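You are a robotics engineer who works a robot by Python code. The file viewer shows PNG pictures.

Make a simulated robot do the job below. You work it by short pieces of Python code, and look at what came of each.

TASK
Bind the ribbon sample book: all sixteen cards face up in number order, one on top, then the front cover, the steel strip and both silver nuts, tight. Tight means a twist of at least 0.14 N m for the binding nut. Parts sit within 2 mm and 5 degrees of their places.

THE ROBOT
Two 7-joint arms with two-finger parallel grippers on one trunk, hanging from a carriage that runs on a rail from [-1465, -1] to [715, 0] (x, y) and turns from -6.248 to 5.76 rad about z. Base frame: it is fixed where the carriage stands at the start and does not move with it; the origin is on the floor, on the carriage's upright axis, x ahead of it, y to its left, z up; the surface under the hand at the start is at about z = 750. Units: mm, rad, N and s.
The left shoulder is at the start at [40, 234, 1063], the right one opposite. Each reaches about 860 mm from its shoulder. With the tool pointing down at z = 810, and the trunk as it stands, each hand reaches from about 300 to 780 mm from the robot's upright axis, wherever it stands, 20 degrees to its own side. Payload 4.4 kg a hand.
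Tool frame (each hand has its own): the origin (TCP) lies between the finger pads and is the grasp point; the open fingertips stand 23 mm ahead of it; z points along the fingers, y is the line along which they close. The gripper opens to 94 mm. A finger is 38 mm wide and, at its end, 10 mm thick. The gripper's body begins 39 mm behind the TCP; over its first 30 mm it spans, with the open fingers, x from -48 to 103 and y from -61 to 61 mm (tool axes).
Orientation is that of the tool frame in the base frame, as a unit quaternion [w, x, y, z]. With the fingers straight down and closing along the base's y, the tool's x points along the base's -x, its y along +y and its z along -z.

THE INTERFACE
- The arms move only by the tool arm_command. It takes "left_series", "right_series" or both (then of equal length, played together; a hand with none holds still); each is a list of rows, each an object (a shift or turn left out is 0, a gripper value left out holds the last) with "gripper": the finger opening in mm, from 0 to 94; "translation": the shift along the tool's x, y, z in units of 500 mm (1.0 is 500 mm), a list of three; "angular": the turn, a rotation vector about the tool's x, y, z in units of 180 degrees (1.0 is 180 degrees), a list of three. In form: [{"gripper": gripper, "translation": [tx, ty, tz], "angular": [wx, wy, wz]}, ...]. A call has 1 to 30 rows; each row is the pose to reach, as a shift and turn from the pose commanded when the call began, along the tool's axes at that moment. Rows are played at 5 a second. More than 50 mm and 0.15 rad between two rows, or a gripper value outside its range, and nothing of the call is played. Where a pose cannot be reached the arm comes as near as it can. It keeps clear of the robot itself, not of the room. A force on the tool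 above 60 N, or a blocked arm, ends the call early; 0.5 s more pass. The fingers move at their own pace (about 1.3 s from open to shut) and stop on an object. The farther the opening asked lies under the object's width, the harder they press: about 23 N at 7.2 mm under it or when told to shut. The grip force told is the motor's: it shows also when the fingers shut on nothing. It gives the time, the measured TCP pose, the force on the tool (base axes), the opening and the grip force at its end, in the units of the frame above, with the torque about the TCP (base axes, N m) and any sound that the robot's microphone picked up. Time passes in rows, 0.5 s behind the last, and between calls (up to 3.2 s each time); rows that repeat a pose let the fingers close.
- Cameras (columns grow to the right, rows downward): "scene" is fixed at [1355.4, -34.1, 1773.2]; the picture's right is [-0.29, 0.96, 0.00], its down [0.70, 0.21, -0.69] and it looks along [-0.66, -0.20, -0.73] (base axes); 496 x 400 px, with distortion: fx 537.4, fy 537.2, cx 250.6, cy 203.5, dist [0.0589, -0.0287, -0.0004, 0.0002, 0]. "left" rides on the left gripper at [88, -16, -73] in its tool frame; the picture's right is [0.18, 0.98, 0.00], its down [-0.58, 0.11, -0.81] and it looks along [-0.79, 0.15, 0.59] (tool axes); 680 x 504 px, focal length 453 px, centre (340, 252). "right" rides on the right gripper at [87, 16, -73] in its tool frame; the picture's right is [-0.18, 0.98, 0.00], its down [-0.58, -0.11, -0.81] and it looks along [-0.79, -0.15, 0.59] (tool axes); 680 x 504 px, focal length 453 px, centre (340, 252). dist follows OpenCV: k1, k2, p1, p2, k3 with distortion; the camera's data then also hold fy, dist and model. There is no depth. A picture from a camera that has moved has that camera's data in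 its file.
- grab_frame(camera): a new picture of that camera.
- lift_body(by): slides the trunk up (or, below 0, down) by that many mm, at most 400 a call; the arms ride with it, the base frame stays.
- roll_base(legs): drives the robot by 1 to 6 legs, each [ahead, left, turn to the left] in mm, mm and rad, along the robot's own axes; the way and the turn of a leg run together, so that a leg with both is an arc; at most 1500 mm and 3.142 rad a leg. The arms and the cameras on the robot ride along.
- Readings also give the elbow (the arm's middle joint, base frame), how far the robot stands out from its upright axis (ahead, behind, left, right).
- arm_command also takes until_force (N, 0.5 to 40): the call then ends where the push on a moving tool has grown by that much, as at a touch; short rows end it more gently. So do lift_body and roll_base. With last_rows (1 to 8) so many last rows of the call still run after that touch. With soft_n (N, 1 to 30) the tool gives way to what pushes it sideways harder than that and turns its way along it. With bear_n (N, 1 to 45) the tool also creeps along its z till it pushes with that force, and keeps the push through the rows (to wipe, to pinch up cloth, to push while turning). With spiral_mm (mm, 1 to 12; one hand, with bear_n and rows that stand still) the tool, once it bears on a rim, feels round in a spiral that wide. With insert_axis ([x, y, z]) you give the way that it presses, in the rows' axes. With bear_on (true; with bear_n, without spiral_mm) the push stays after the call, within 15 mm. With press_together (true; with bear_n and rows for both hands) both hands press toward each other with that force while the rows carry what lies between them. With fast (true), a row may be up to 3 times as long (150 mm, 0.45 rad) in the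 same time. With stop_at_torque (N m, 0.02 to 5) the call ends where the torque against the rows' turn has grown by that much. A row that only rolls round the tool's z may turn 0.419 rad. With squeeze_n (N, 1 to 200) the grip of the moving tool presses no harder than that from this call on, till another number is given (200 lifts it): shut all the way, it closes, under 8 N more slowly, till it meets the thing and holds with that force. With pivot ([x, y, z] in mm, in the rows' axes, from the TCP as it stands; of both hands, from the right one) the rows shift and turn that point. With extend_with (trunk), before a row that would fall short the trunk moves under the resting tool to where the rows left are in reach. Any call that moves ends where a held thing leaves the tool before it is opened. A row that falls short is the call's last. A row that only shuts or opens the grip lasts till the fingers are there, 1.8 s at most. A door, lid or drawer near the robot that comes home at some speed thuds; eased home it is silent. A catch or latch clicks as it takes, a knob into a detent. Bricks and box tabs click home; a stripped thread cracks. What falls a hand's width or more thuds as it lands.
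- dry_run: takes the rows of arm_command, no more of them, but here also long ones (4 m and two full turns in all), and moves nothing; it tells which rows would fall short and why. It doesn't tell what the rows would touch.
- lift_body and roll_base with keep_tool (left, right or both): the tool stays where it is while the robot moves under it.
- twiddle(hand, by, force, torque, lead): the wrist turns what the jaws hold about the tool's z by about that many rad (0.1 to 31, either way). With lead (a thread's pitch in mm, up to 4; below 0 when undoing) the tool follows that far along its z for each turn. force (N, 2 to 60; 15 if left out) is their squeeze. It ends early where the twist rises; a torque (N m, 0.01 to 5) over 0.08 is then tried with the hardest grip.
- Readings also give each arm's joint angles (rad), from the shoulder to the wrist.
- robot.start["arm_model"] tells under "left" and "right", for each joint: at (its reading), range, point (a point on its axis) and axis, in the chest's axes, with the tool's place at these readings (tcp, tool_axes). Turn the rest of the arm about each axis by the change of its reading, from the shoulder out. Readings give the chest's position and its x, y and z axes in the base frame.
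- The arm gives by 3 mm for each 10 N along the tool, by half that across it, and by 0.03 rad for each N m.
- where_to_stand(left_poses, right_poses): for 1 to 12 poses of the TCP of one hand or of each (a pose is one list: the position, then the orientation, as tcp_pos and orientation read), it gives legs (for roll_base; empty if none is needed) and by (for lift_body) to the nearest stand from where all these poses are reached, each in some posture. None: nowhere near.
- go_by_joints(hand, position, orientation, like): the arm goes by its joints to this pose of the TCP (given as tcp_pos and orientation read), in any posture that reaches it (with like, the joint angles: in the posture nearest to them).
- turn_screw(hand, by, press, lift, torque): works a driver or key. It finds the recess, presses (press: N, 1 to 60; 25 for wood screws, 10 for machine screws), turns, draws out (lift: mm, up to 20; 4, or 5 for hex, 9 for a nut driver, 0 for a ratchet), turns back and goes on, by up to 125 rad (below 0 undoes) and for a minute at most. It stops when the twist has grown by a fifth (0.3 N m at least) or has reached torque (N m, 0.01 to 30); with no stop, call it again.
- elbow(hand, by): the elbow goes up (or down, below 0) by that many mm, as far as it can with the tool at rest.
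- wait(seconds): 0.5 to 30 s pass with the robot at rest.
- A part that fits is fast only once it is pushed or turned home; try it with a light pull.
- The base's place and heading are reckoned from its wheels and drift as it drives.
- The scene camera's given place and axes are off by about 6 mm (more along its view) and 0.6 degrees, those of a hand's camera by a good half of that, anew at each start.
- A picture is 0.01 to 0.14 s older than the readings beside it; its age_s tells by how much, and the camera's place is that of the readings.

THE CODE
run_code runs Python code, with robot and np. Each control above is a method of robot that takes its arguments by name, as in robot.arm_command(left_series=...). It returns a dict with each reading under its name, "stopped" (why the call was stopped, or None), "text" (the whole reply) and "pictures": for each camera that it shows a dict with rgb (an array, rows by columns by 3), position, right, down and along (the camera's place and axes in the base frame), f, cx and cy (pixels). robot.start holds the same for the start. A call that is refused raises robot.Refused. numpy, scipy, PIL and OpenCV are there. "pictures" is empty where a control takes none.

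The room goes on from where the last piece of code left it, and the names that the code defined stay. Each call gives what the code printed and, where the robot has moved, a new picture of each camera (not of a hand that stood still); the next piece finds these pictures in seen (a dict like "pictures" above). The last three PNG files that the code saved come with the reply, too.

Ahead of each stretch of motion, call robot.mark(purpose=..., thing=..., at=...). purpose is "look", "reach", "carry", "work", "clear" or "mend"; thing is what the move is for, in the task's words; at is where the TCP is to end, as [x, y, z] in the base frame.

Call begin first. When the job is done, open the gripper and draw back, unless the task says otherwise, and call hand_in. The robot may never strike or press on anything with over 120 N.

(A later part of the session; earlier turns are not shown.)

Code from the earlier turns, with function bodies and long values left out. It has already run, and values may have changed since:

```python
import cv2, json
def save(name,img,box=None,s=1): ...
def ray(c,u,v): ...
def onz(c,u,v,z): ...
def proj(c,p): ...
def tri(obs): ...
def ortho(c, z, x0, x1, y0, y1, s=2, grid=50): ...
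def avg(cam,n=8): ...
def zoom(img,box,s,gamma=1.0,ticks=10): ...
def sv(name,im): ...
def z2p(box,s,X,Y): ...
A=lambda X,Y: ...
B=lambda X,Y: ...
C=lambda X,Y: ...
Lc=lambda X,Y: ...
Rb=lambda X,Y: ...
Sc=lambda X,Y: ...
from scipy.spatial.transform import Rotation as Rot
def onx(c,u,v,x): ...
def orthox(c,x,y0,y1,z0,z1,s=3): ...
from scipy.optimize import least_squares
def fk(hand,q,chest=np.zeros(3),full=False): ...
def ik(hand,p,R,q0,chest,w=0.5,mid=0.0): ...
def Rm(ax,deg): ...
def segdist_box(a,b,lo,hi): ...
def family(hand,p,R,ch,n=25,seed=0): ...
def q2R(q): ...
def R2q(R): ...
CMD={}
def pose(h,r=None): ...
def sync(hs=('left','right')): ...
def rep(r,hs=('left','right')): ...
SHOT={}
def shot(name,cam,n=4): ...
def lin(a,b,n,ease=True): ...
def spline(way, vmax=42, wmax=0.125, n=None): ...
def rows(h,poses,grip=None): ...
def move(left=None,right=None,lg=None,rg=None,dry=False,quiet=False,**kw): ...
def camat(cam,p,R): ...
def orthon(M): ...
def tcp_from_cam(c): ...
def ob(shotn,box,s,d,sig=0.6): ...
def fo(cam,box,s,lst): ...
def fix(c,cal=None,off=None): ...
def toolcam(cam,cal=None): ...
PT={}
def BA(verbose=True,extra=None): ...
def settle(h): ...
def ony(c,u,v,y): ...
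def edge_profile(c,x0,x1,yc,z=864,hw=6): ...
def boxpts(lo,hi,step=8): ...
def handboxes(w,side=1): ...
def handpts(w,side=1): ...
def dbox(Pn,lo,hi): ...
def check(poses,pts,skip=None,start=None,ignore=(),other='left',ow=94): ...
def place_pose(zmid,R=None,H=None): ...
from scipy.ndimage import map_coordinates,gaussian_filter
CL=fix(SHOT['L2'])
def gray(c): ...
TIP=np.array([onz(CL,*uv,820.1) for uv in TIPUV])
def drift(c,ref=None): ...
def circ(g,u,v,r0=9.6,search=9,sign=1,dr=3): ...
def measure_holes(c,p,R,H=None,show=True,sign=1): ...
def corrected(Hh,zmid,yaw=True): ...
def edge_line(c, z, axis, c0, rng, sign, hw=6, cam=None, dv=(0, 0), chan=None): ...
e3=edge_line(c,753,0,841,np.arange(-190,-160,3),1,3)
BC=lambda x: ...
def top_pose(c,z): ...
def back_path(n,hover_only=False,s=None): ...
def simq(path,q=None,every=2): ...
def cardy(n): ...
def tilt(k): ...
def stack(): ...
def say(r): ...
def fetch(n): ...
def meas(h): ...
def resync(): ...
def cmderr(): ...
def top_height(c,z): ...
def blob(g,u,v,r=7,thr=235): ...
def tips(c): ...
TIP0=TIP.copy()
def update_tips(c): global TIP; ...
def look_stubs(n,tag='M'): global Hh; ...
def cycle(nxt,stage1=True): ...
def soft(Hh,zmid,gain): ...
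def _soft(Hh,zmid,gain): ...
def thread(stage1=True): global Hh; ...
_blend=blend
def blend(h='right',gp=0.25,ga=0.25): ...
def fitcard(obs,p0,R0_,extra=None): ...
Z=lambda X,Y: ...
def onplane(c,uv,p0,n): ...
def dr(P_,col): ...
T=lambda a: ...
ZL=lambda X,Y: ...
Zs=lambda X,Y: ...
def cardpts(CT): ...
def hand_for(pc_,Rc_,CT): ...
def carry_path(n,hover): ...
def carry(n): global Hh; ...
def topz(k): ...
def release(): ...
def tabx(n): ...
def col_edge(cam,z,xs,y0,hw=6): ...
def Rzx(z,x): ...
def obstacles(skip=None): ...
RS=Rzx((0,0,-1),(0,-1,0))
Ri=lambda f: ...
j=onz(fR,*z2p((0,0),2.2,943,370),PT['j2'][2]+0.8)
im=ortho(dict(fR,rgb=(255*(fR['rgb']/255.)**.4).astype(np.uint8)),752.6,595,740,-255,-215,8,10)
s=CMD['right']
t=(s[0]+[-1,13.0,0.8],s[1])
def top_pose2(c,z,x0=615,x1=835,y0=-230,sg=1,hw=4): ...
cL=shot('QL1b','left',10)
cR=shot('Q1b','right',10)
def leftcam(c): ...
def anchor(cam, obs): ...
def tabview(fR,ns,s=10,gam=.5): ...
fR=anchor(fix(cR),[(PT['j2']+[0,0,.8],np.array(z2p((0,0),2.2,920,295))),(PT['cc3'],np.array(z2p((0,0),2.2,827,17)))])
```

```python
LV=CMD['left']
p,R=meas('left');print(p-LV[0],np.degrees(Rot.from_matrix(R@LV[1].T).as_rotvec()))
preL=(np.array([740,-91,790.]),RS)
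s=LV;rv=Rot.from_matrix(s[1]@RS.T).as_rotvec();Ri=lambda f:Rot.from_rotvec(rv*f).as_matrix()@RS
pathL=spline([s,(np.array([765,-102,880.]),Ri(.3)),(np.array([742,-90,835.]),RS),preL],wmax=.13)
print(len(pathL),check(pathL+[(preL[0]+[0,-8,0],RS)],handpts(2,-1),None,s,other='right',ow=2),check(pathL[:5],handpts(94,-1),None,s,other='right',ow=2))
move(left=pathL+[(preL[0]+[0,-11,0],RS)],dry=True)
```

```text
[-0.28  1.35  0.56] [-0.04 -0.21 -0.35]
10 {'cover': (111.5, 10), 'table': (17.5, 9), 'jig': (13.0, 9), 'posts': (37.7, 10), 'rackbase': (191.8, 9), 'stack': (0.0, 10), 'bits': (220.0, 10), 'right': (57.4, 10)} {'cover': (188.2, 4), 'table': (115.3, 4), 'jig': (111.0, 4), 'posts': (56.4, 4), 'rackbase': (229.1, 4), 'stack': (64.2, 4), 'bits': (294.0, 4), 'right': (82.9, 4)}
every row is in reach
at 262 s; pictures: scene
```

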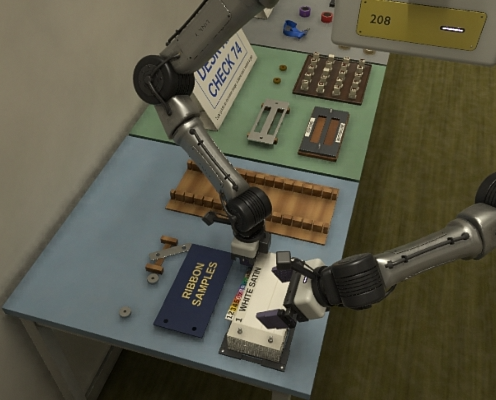

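```python
print(check(pathL,handpts(2,-1),None,s,other='right',ow=2))
robot.mark(purpose='reach',thing='the stack of cards, to square it',at=preL[0].tolist())
r=move(left=pathL,lg=0);c0=shot('J0','left',4)
robot.mark(purpose='work',thing='the stack of cards, squaring it',at=[740,-100,790])
s=CMD['left'];r=move(left=lin(s,(s[0]+[0,-12,0],s[1]),8,False),until_force=7);rep(r,('right',))
c1=shot('J1','left',4);cR=shot('Q2','right',6)
sv('a.png',np.vstack([zoom(c0['rgb'],(0,0,680,330),2,0.7,0),zoom(c1['rgb'],(0,0,680,330),2,0.7,0)]));sv('b.png',zoom(cR['rgb'],(0,80,460,340),3,0.55,20))
```

```text
{'cover': (117.3, 9), 'table': (17.5, 9), 'jig': (13.0, 9), 'posts': (41.2, 9), 'rackbase': (191.8, 9), 'stack': (7.0, 9), 'bits': (227.1, 9), 'right': (58.3, 9)}
t 264.2 stopped: None
  left p [740.7 -90.8 791.2] F [ 1.1  0.  -0.2] T [-0.01  0.01 -0.01] w 0.3 gf 16.7 elb [ 586.  167. 1084.] q [ 0.58 -0.1  -1.33  0.94  0.57 -1.24  2.65]
  > left joints allow a turn about the tool's z of: [5.934, -0.524]
  > stops so far: 1, the hardest at 63 N
  err left [0.7 0.2 1.2] [-0.08 -0.08 -0.24]
t 266.0 stopped: None
  left p [738.6 -97.9 789.7] F [ 0.5  5.5 -1. ] T [-0.01 -0.01 -0.04] w 0.3 gf 15.8 elb [ 585.  157. 1085.] q [ 0.58 -0.13 -1.33  0.9   0.56 -1.24  2.65]
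  > left joints allow a turn about the tool's z of: [5.934, -0.349]
  > stops so far: 1, the hardest at 63 N
  err left [-1.4  5.1 -0.3] [ 0.08 -0.08 -0.32]
t 266.0 stopped: None
  right p [ 628.6 -246.   792.2] F [-0.4 -3.2 -0.1] T [ 0.01  0.01 -0.02] w 0.2 gf 16.4 elb [ 474. -481. 1120.] q [ 0.3   0.8  -1.25  1.74  0.58 -1.12 -0.53]
  > left joints allow a turn about the tool's z of: [5.934, -0.349]
  > stops so far: 1, the hardest at 63 N
at 266 s; pictures: scene, left, a.png, b.png
```

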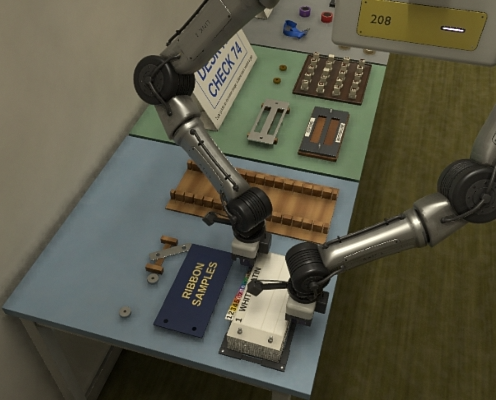

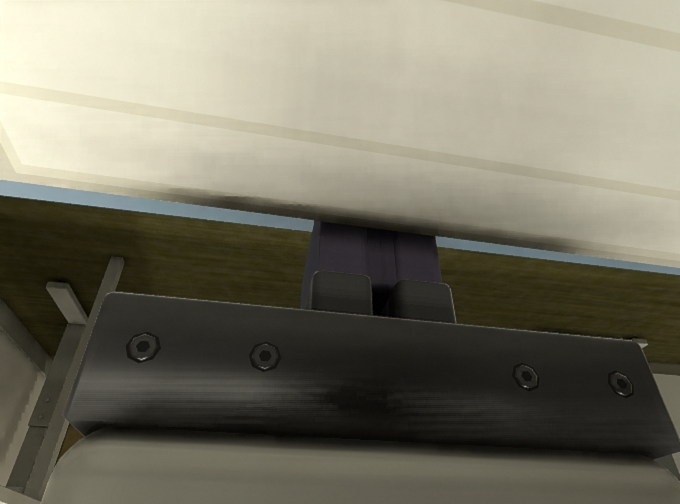

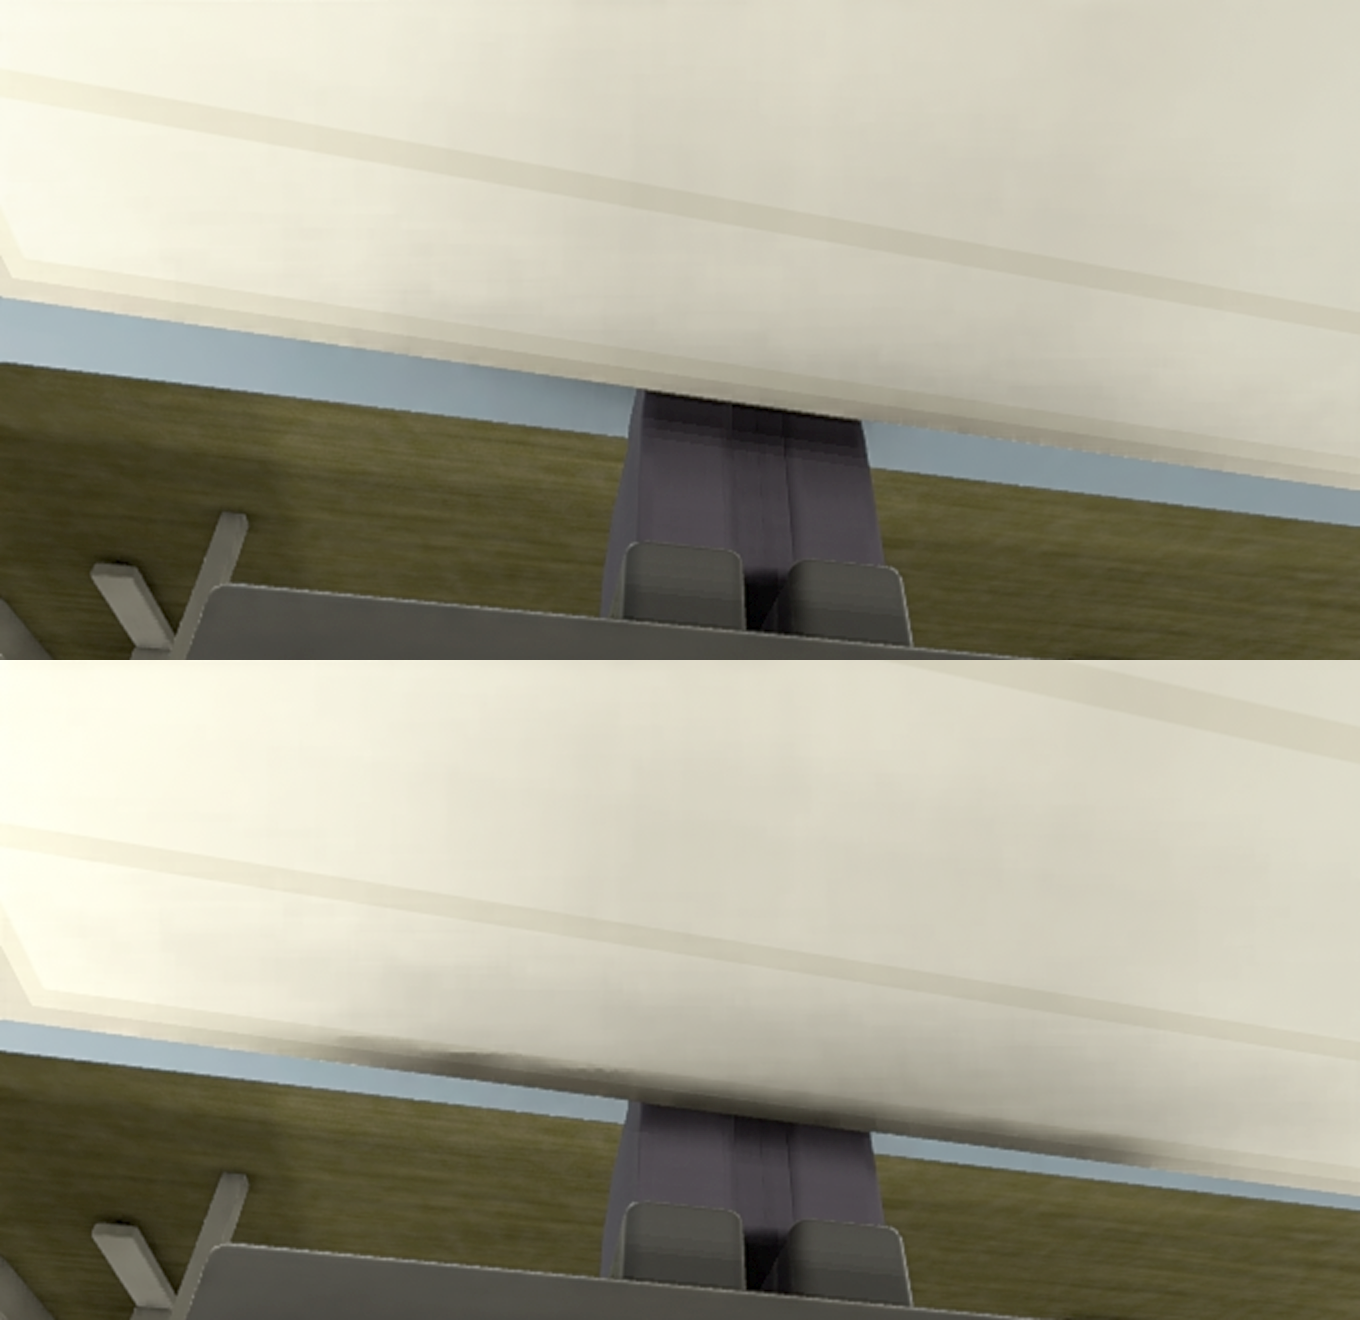

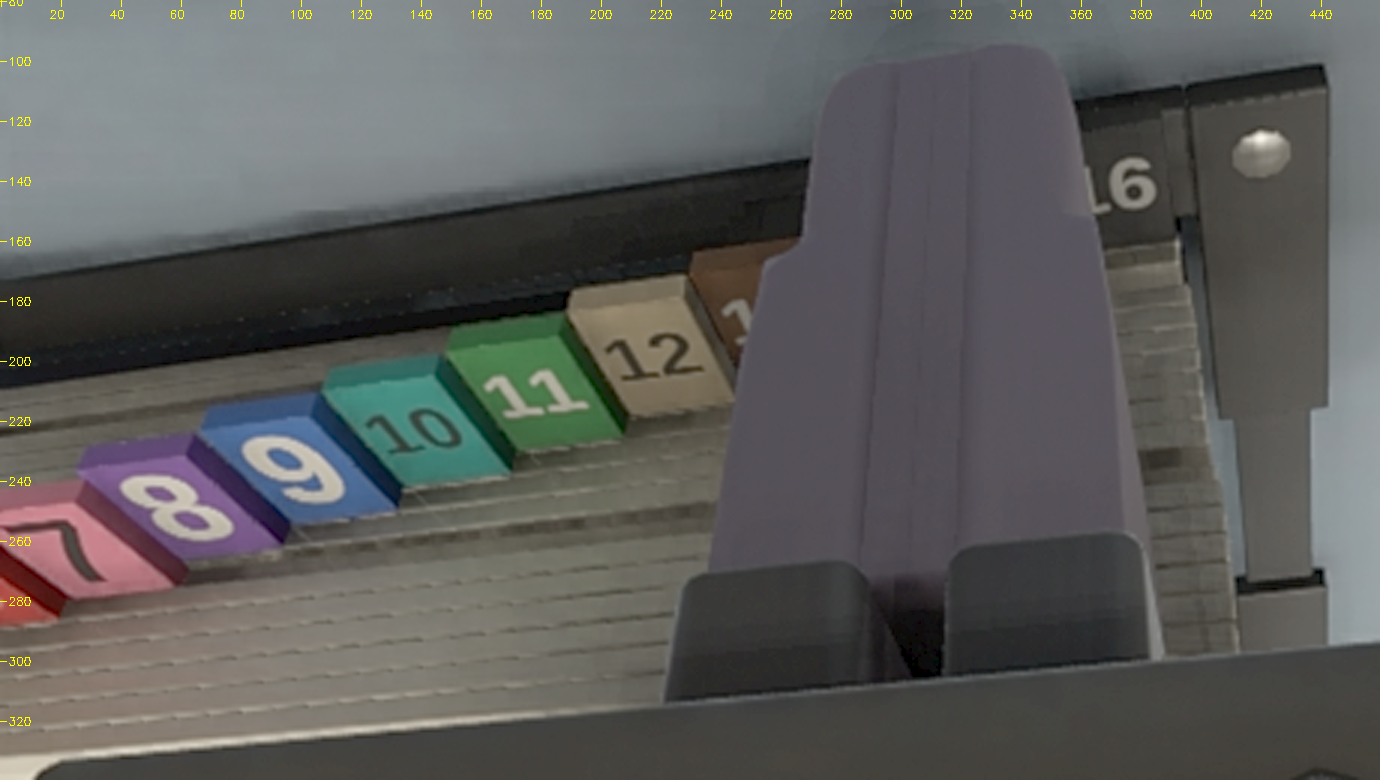

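```python
j0=onz(fix(SHOT['Q1b']),*z2p((0,0),2.2,920,295),753.3)
PT['j2b']=np.array([602.6,-237.3,753.3])
fR=anchor(fix(cR),[(PT['j2b'],np.array(z2p((0,80),3,1261,153)))]);f0=anchor(fix(SHOT['Q1b']),[(PT['j2b'],np.array(z2p((0,0),2.2,920,295)))])
sv('b.png',np.vstack([tabview(f0,[7,8,9,11,16],11),tabview(fR,[7,8,9,11,16],11)]))
```

```text
anchor [ 1.82 -0.51 -0.56] [-0.1 -0. ]
anchor [ 1.36 -0.2  -0.26] [-0.1 -0. ]
at 266 s; pictures: b.png
```

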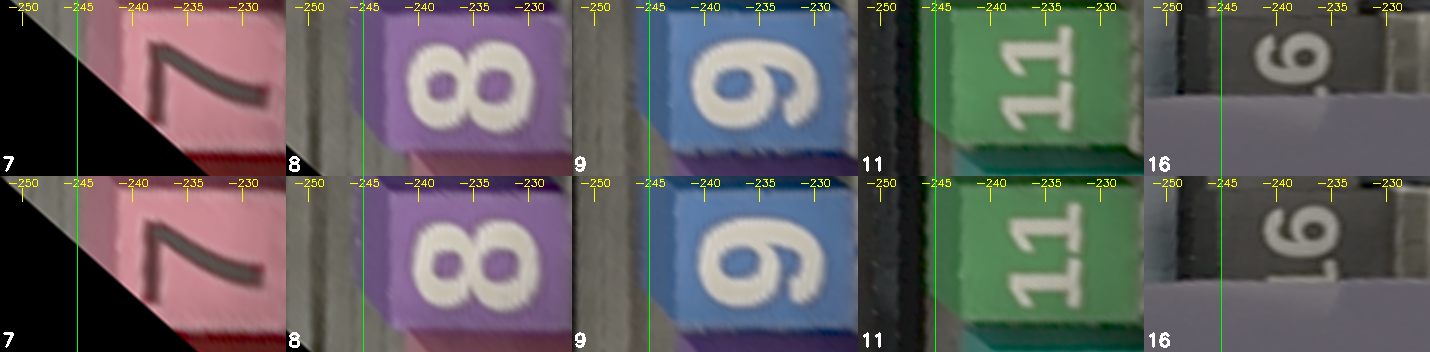

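```python
s=CMD['left'];r=move(left=lin(s,(s[0]+[0,-4,0],s[1]),4,False),until_force=6);rep(r,('right',))
cR=shot('Q3','right',6);g=gray(cR)
u,v=420,131
for it in range(4): u,v=blob(cR['rgb'].astype(float).mean(2),u,v,12,np.median(g[120:142,405:435])+12)
print(u,v)
fR=anchor(fix(cR),[(PT['j2b'],np.array([u,v]))])
sv('b.png',tabview(fR,[7,8,9,11,16],11));sv('a.png',zoom(cR['rgb'],(0,80,460,340),3,0.55,20))
```

```text
t 267.2 stopped: stopped in row 4 (left hand): the force on the tool changed by as much as was asked; the commanded pose now lies on the row's line, as far along as the tool got
  left p [738.7 -98.2 789.5] F [0.3 1.9 0.7] T [-0.01  0.04 -0.06] w 0.3 gf 16.7 elb [ 583.  157. 1085.] q [ 0.58 -0.13 -1.33  0.9   0.56 -1.24  2.65]
  > left joints allow a turn about the tool's z of: [5.934, -0.524]
  > stops so far: 1, the hardest at 63 N
  > stopped in row 4 (left hand): the force on the tool changed by as much as was asked; the commanded pose now lies on the row's line, as far along as the tool got
t 267.2 stopped: stopped in row 4 (left hand): the force on the tool changed by as much as was asked; the commanded pose now lies on the row's line, as far along as the tool got
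  right p [ 628.7 -246.3  792. ] F [0.8 0.5 0.2] T [-0.04 -0.01  0.01] w 0.2 gf 17.9 elb [ 474. -481. 1120.] q [ 0.3   0.8  -1.25  1.74  0.58 -1.11 -0.53]
  > left joints allow a turn about the tool's z of: [5.934, -0.524]
  > stops so far: 1, the hardest at 63 N
  > stopped in row 4 (left hand): the force on the tool changed by as much as was asked; the commanded pose now lies on the row's line, as far along as the tool got
421.00822215327327 131.57430964939496
anchor [ 2.   -0.51 -0.59] [-0.1 -0. ]
at 267 s; pictures: scene, b.png, a.png
```

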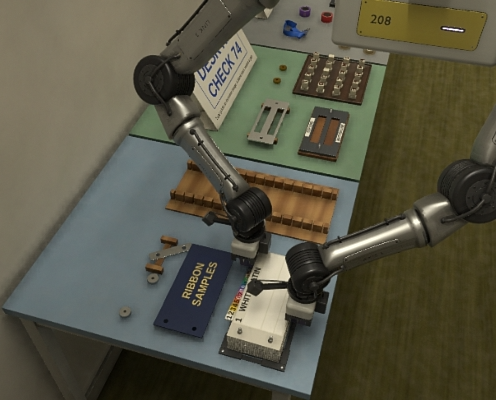

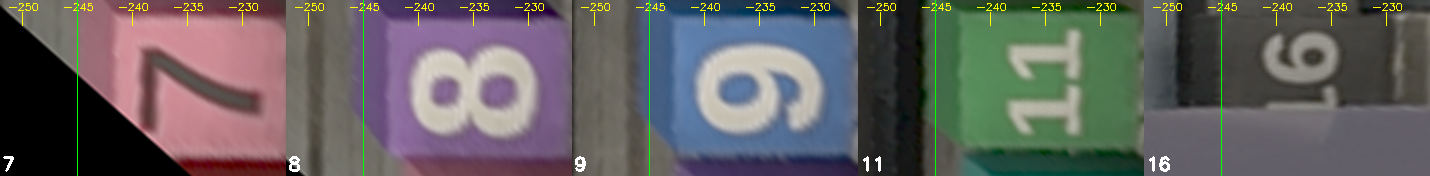

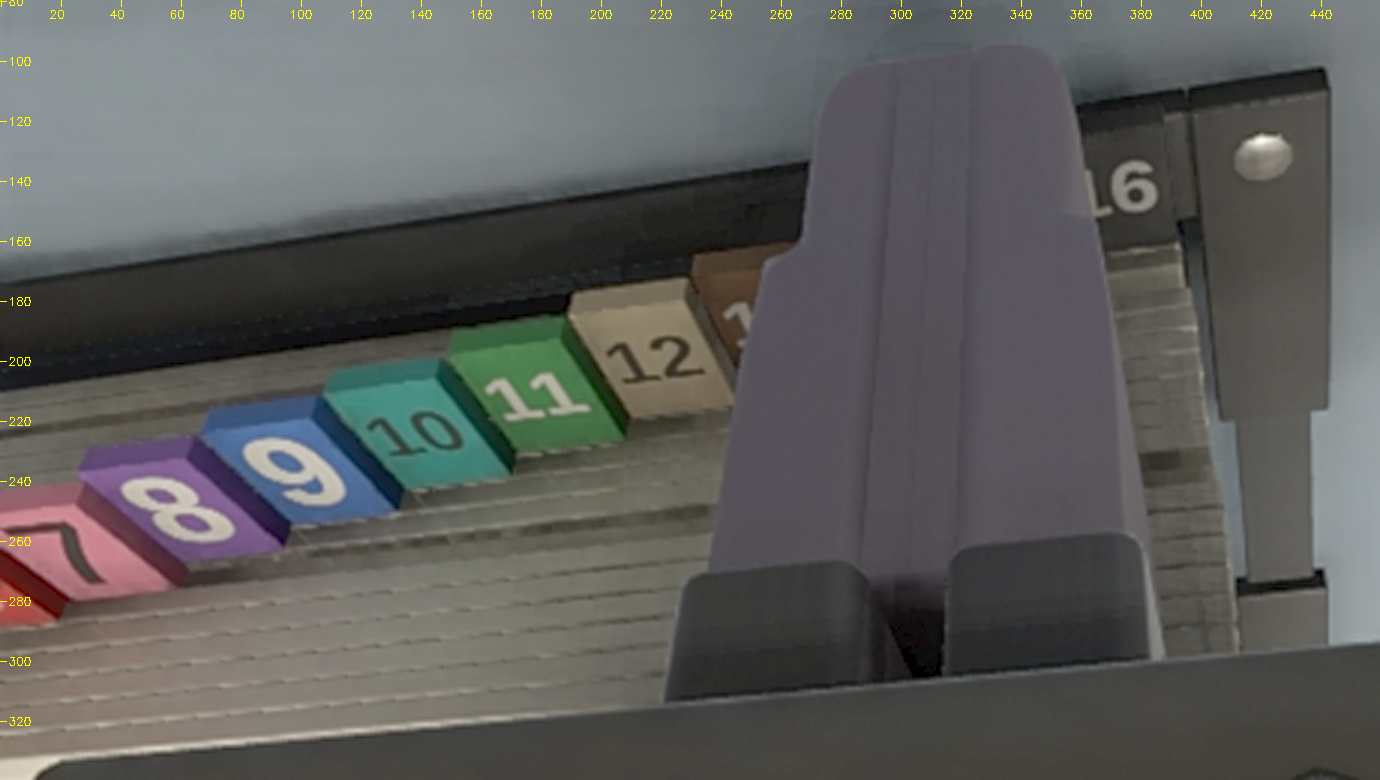

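```python
p,R=meas('left');CMD['left']=(p+[0,-0.3,0],R);_blend('right',0.4,0.4)
RC0=Rzx((1,0,0),(0,-1,0));RC=Rm('y',10)@RC0
YC=-339.4
s=CMD['right'];rv=Rot.from_matrix(s[1]@RC.T).as_rotvec();Ri=lambda f:Rot.from_rotvec(rv*f).as_matrix()@RC
preC=(np.array([588,YC,818.]),RC)
pr=spline([s,(s[0]+[0,-9,4],s[1]),(np.array([618,-268,838.]),Ri(.92)),(np.array([592,-315,856.]),Ri(.4)),(np.array([587,YC,838.]),RC),preC],wmax=.13)
s=CMD['left'];rv=Rot.from_matrix(s[1]@LV[1].T).as_rotvec();Ri=lambda f:Rot.from_rotvec(rv*f).as_matrix()@LV[1]
pl=spline([s,(s[0]+[0,9,4],s[1]),(np.array([745,-90,840.]),Ri(.97)),(np.array([770,-104,895.]),Ri(.6)),LV],n=len(pr))
print(len(pr),check(pr[3:],handpts(84),None,pr[2]),check(pr[:4],handpts(2),None,pr[0]));print(check(pl[5:],handpts(94,-1),None,pl[4],other='right'))
print(np.array([p for p,R in pl]).round())
```

```text
14 {'cover': (8.6, 10), 'table': (12.8, 10), 'jig': (63.9, 0), 'posts': (163.9, 0), 'rackbase': (10.3, 10), 'stack': (38.0, 0), 'bits': (40.0, 10), 'left': (88.0, 0)} {'cover': (13.4, 0), 'table': (29.0, 0), 'jig': (24.5, 0), 'posts': (149.1, 0), 'rackbase': (105.2, 0), 'stack': (4.9, 0), 'bits': (103.6, 0), 'left': (59.7, 0)}
{'cover': (188.2, 0), 'table': (104.4, 0), 'jig': (101.7, 0), 'posts': (45.8, 0), 'rackbase': (213.7, 0), 'stack': (56.6, 0), 'bits': (296.6, 0), 'right': (84.1, 3)}
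[[ 740.  -89.  795.]
 [ 742.  -89.  819.]
 [ 747.  -91.  847.]
 [ 754.  -94.  866.]
 [ 759.  -97.  878.]
 [ 765. -101.  887.]
 [ 771. -105.  897.]
 [ 777. -109.  907.]
 [ 784. -113.  916.]
 [ 790. -118.  924.]
 [ 796. -123.  932.]
 [ 803. -128.  938.]
 [ 808. -133.  943.]
 [ 811. -135.  944.]]
at 267 s; pictures: none, as the robot has not moved
```

```python
robot.mark(purpose='reach',thing='front cover',at=preC[0].tolist())
r=move(left=pl,right=pr,lg=[0]*3+[94]*(len(pl)-3),rg=[0]*3+[84]*(len(pr)-3));print(_blend('right',0.5,0.5))
cL=shot('L3','left',8);cR=shot('C0','right',6)
sv('a.png',zoom(cR['rgb'],(0,0,680,340),2.2,0.5,20));sv('b.png',zoom(cL['rgb'],(220,0,680,290),3,0.8,10))
```

```text
t 270.5 stopped: None
  left p [ 810.4 -136.1  943.4] F [-0.8  0.6 -0.2] T [ 0.01 -0.01  0.01] w 93.9 gf 0.1 elb [ 581.  228. 1071.] q [ 0.53  0.04 -0.94  1.26  1.14 -0.93  2.18]
  right p [ 586.7 -338.5  818. ] F [ 0.3  0.5 -0.3] T [0. 0. 0.] w 84.3 gf 0.0 elb [ 330. -491. 1120.] q [-0.24  0.83 -1.05  1.51 -1.65 -1.11  0.92]
  > left joints allow a turn about the tool's z of: [5.236, -0.873]
  > right joints allow a turn about the tool's z of: [2.094, -3.84]
  > stops so far: 1, the hardest at 63 N
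  err left [-0.3  -1.2  -1.04] [ 0.1  -0.29  0.32]
  err right [-1.3  0.9  0. ] [-0.01 -0.02 -0.11]
(array([-0.99,  0.48, -0.46]), array([-0.01,  0.07, -0.07]))
at 270 s; pictures: scene, right, left, a.png, b.png
```

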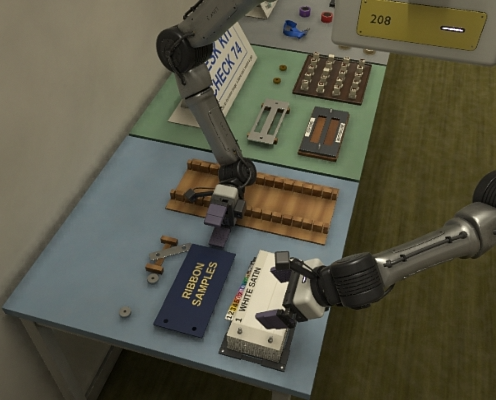

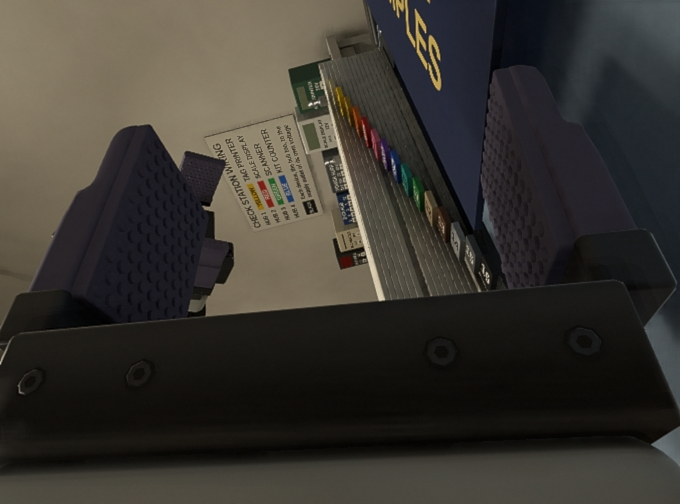

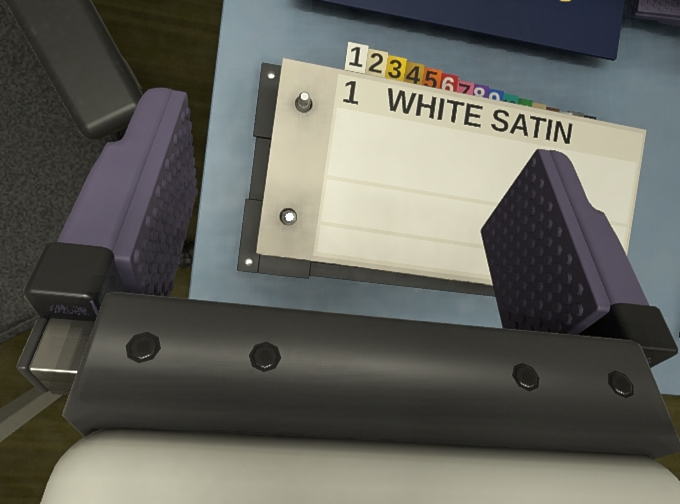

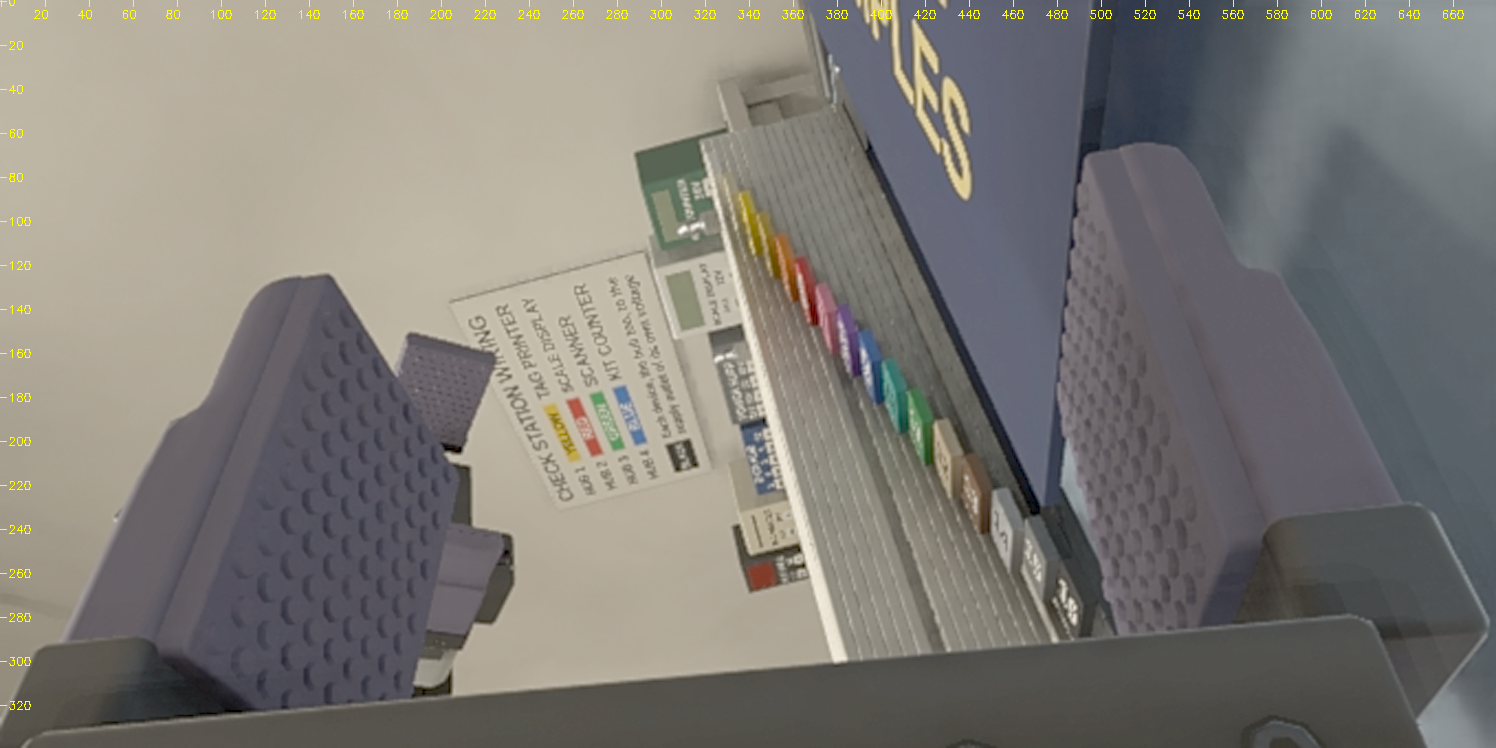

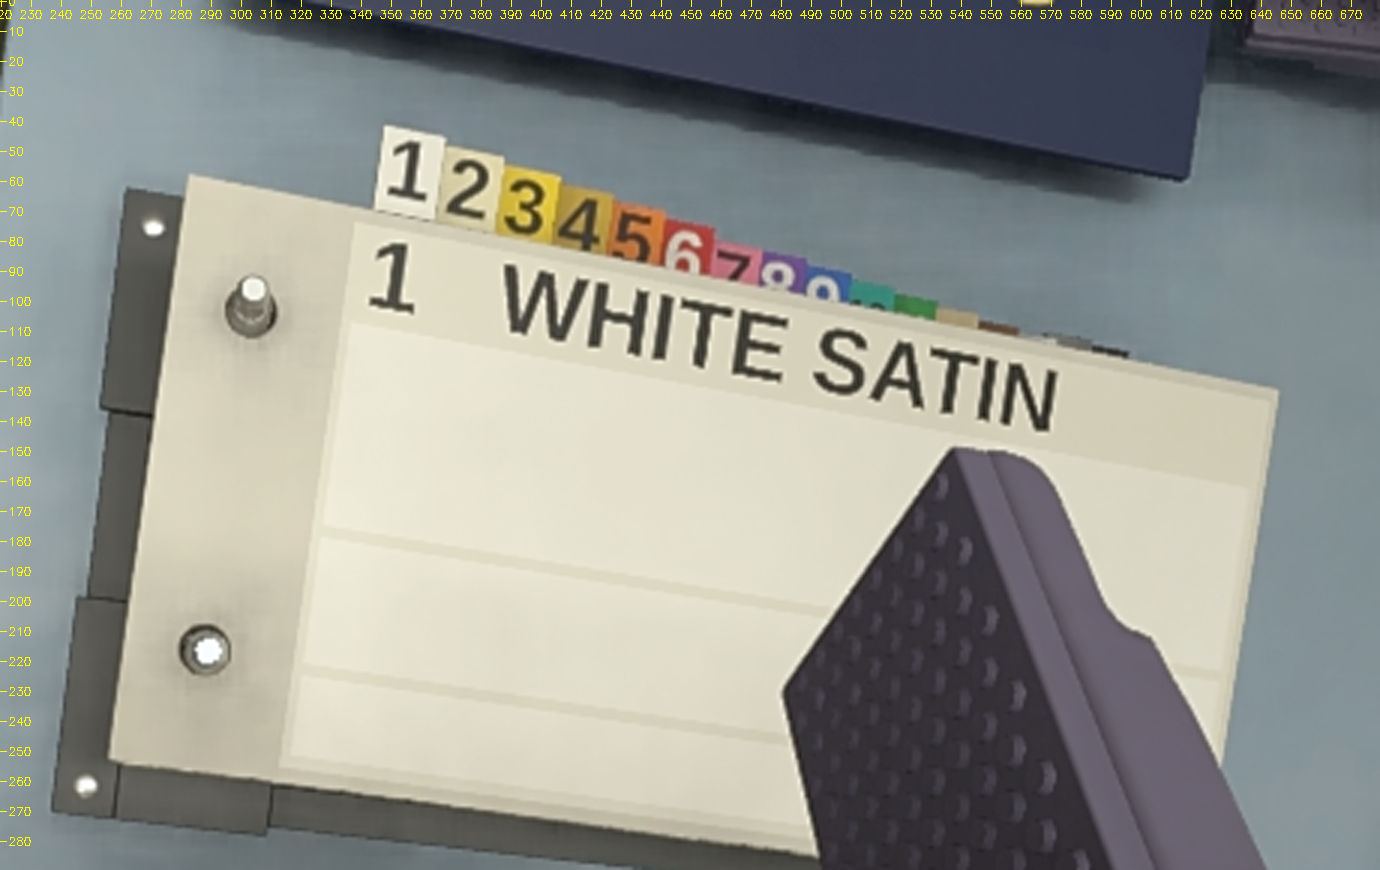

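```python
def track(ref,c,uv,guess,r=7):
    a=gaussian_filter(np.log(gray(ref)+8),.8);b=gaussian_filter(np.log(gray(c)+8),.8)
    yy,xx=np.mgrid[-r:r+1,-r:r+1];A_=map_coordinates(a,[yy+uv[1],xx+uv[0]],order=1)
    best=min(((np.std(map_coordinates(b,[yy+guess[1]+j,xx+guess[0]+i],order=1)-A_),i,j) for i in range(-5,6) for j in range(-5,6)))
    s=least_squares(lambda x:(map_coordinates(b,[yy+x[1],xx+x[0]],order=3)*x[2]+x[3]-A_).ravel(),[guess[0]+best[1],guess[1]+best[2],1,0],loss='soft_l1',f_scale=.05)
    return s.x[:2]
CL0=CL;refD=SHOT['QL1b'];CD=leftcam(refD)
REFP=[(248.3,258.5,753.3),(269,72.5,753.3),(238,267,752.6),(260,60.5,752.6),(308.5,274,752.6),(245,196.5,752.6),(252.5,133,752.6)]
def anchor6(c,ref,camref,refp,extra=()):
    cam=fix(c);P3=[onz(camref,u,v,z) for u,v,z in refp];uv=[track(ref,c,(u,v),proj(cam,P_)) for (u,v,z),P_ in zip(refp,P3)]
    for rf,cr,(u,v,z) in extra: P3.append(onz(cr,u,v,z));uv.append(track(rf,c,(u,v),proj(cam,P3[-1])))
    def mk(d):
        W=Rot.from_rotvec(np.radians(d[3:])).as_matrix()@np.array([cam['right'],cam['down'],cam['along']]).T
        return dict(cam,position=cam['position']+d[:3],right=W[:,0],down=W[:,1],along=W[:,2])
    s=least_squares(lambda d:np.r_[(proj(mk(d),np.array(P3))-uv).ravel()/.25,d[:3]/1.0,d[3:]/.15],np.zeros(6),loss='soft_l1');print(s.x,(s.fun[:-6]*.25).round(1));return mk(s.x)
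CLn=anchor6(cL,refD,CD,REFP,[(SHOT['L2'],CL0,(612.5,53.8,766.15))])
def edges(c,cam,z):
    xs=np.array([x for x in np.arange(640,836,3) if abs(x-800)>9 and not 600<x<0])
    a=edge_line(c,z,1,-229,np.r_[np.arange(812,838,2),np.arange(614,632,1.5)],1,4,cam=cam);b=edge_line(c,z,0,842,np.arange(-225,-125,4),-1,4,cam=cam)
    print('long edge off by (holes, middle, far end)',np.array([a(x)+55-BC(x) for x in(826,726,611)]),'end',round(b(-174)-e3(-174),2))
edges(cL,CLn,803.3)
def tabx(n): return 800.0-12.1*(n-1)
sv('b.png',tabview(CLn,range(1,16),11,.8))
sv('a.png',zoom(cR['rgb'],(440,0,680,260),5,0.35,20))
fR=fix(cR)
for uv in[(473,232),(480,230),(494,2),(505,2)]: print(uv,onx(fR,*uv,611.5))
```

```text
[-1.19 -0.58 -1.33 -0.04  0.02 -0.01] [ 0.1  0.  -0.1  0.1  0.1 -0.1 -0.1 -0.   0.2 -0.1  0.  -0.1 -0.2  0.   0.   0.2]
long edge off by (holes, middle, far end) [-0.64  1.    2.89] end 0.7
(473, 232) [ 611.5  -284.4   768.03]
(480, 230) [ 611.5  -284.54  765.39]
(494, 2) [ 611.5  -368.34  768.21]
(505, 2) [ 611.5  -367.67  765.62]
at 270 s; pictures: b.png, a.png
```

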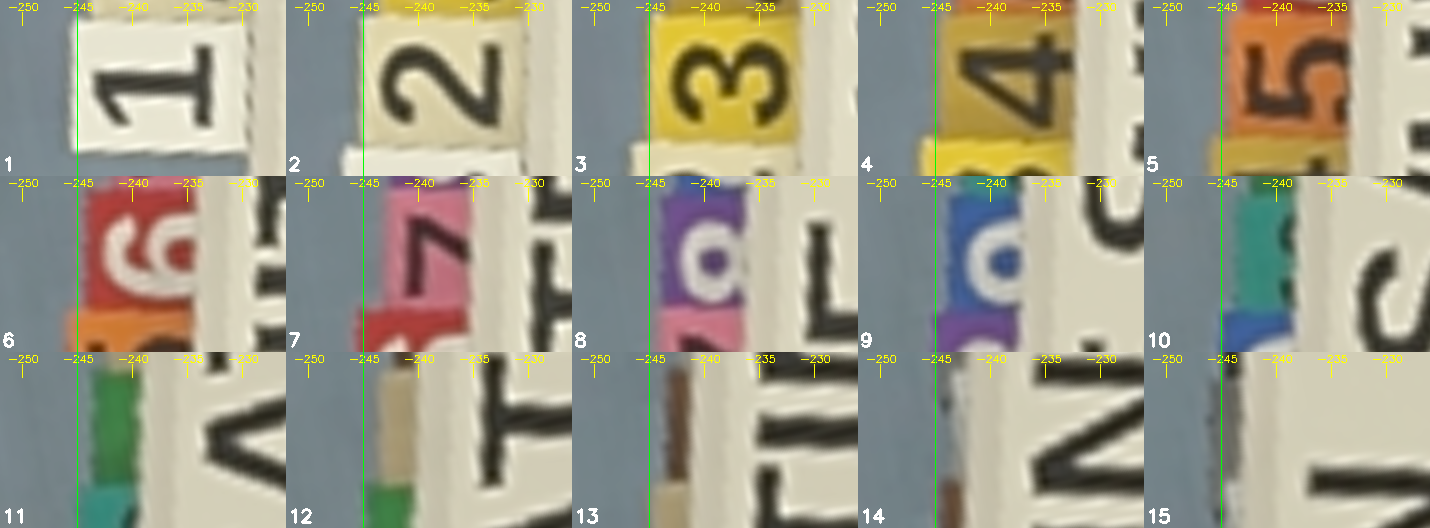

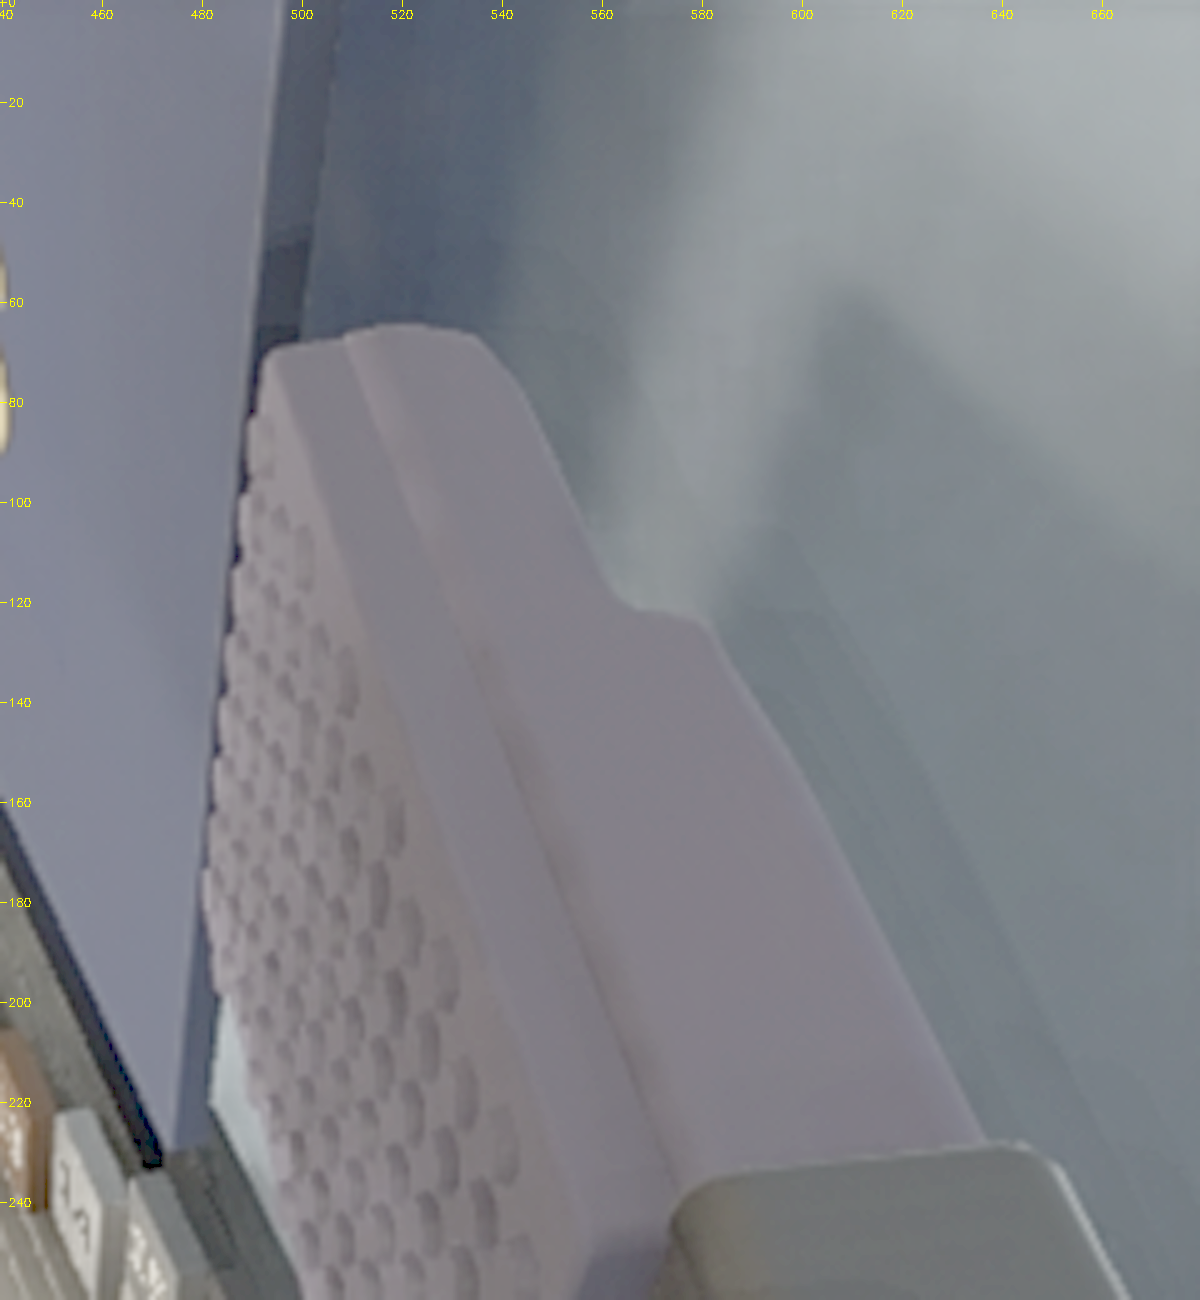

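```python
CL=CLn;LREF=cL
s=CMD['right'];dn=[(s[0]-[0,0,2.5*i],s[1]) for i in range(1,8)];b=dn[-1][0]
fw=[(b+[d,0,0.8],s[1]) for d in (0,6,13,20,24.5)]
robot.mark(purpose='reach',thing='front cover',at=[612,YC,805])
r=move(right=dn+fw,until_force=2.5,last_rows=5)
p,R=meas('right');print(p,np.degrees(Rot.from_matrix(R@RC.T).as_rotvec()))
cR=shot('C1','right',5);cL=shot('CL1','left',3)
sv('a.png',zoom(cR['rgb'],(380,0,680,300),4,0.4,20));sv('b.png',zoom(cL['rgb'],(480,0,680,140),5,0.6,10))
```

```text
t 273.7 stopped: None
  right p [ 612.5 -338.4  806.4] F [-0.3  0.6  0. ] T [-0.01 -0.01  0.01] w 84.3 gf 0.1 elb [ 344. -481. 1108.] q [-0.19  0.79 -1.05  1.45 -1.64 -1.06  0.94]
  > right joints allow a turn about the tool's z of: [1.92, -4.014]
  > a touch in row 7; it went on from row 8
  > stops so far: 1, the hardest at 63 N
  err right [0.5  0.76 5.33] [ 0.06  0.12 -0.03]
[ 612.23 -339.14  805.82] [ 0.    0.15 -0.06]
at 274 s; pictures: scene, right, a.png, b.png
```

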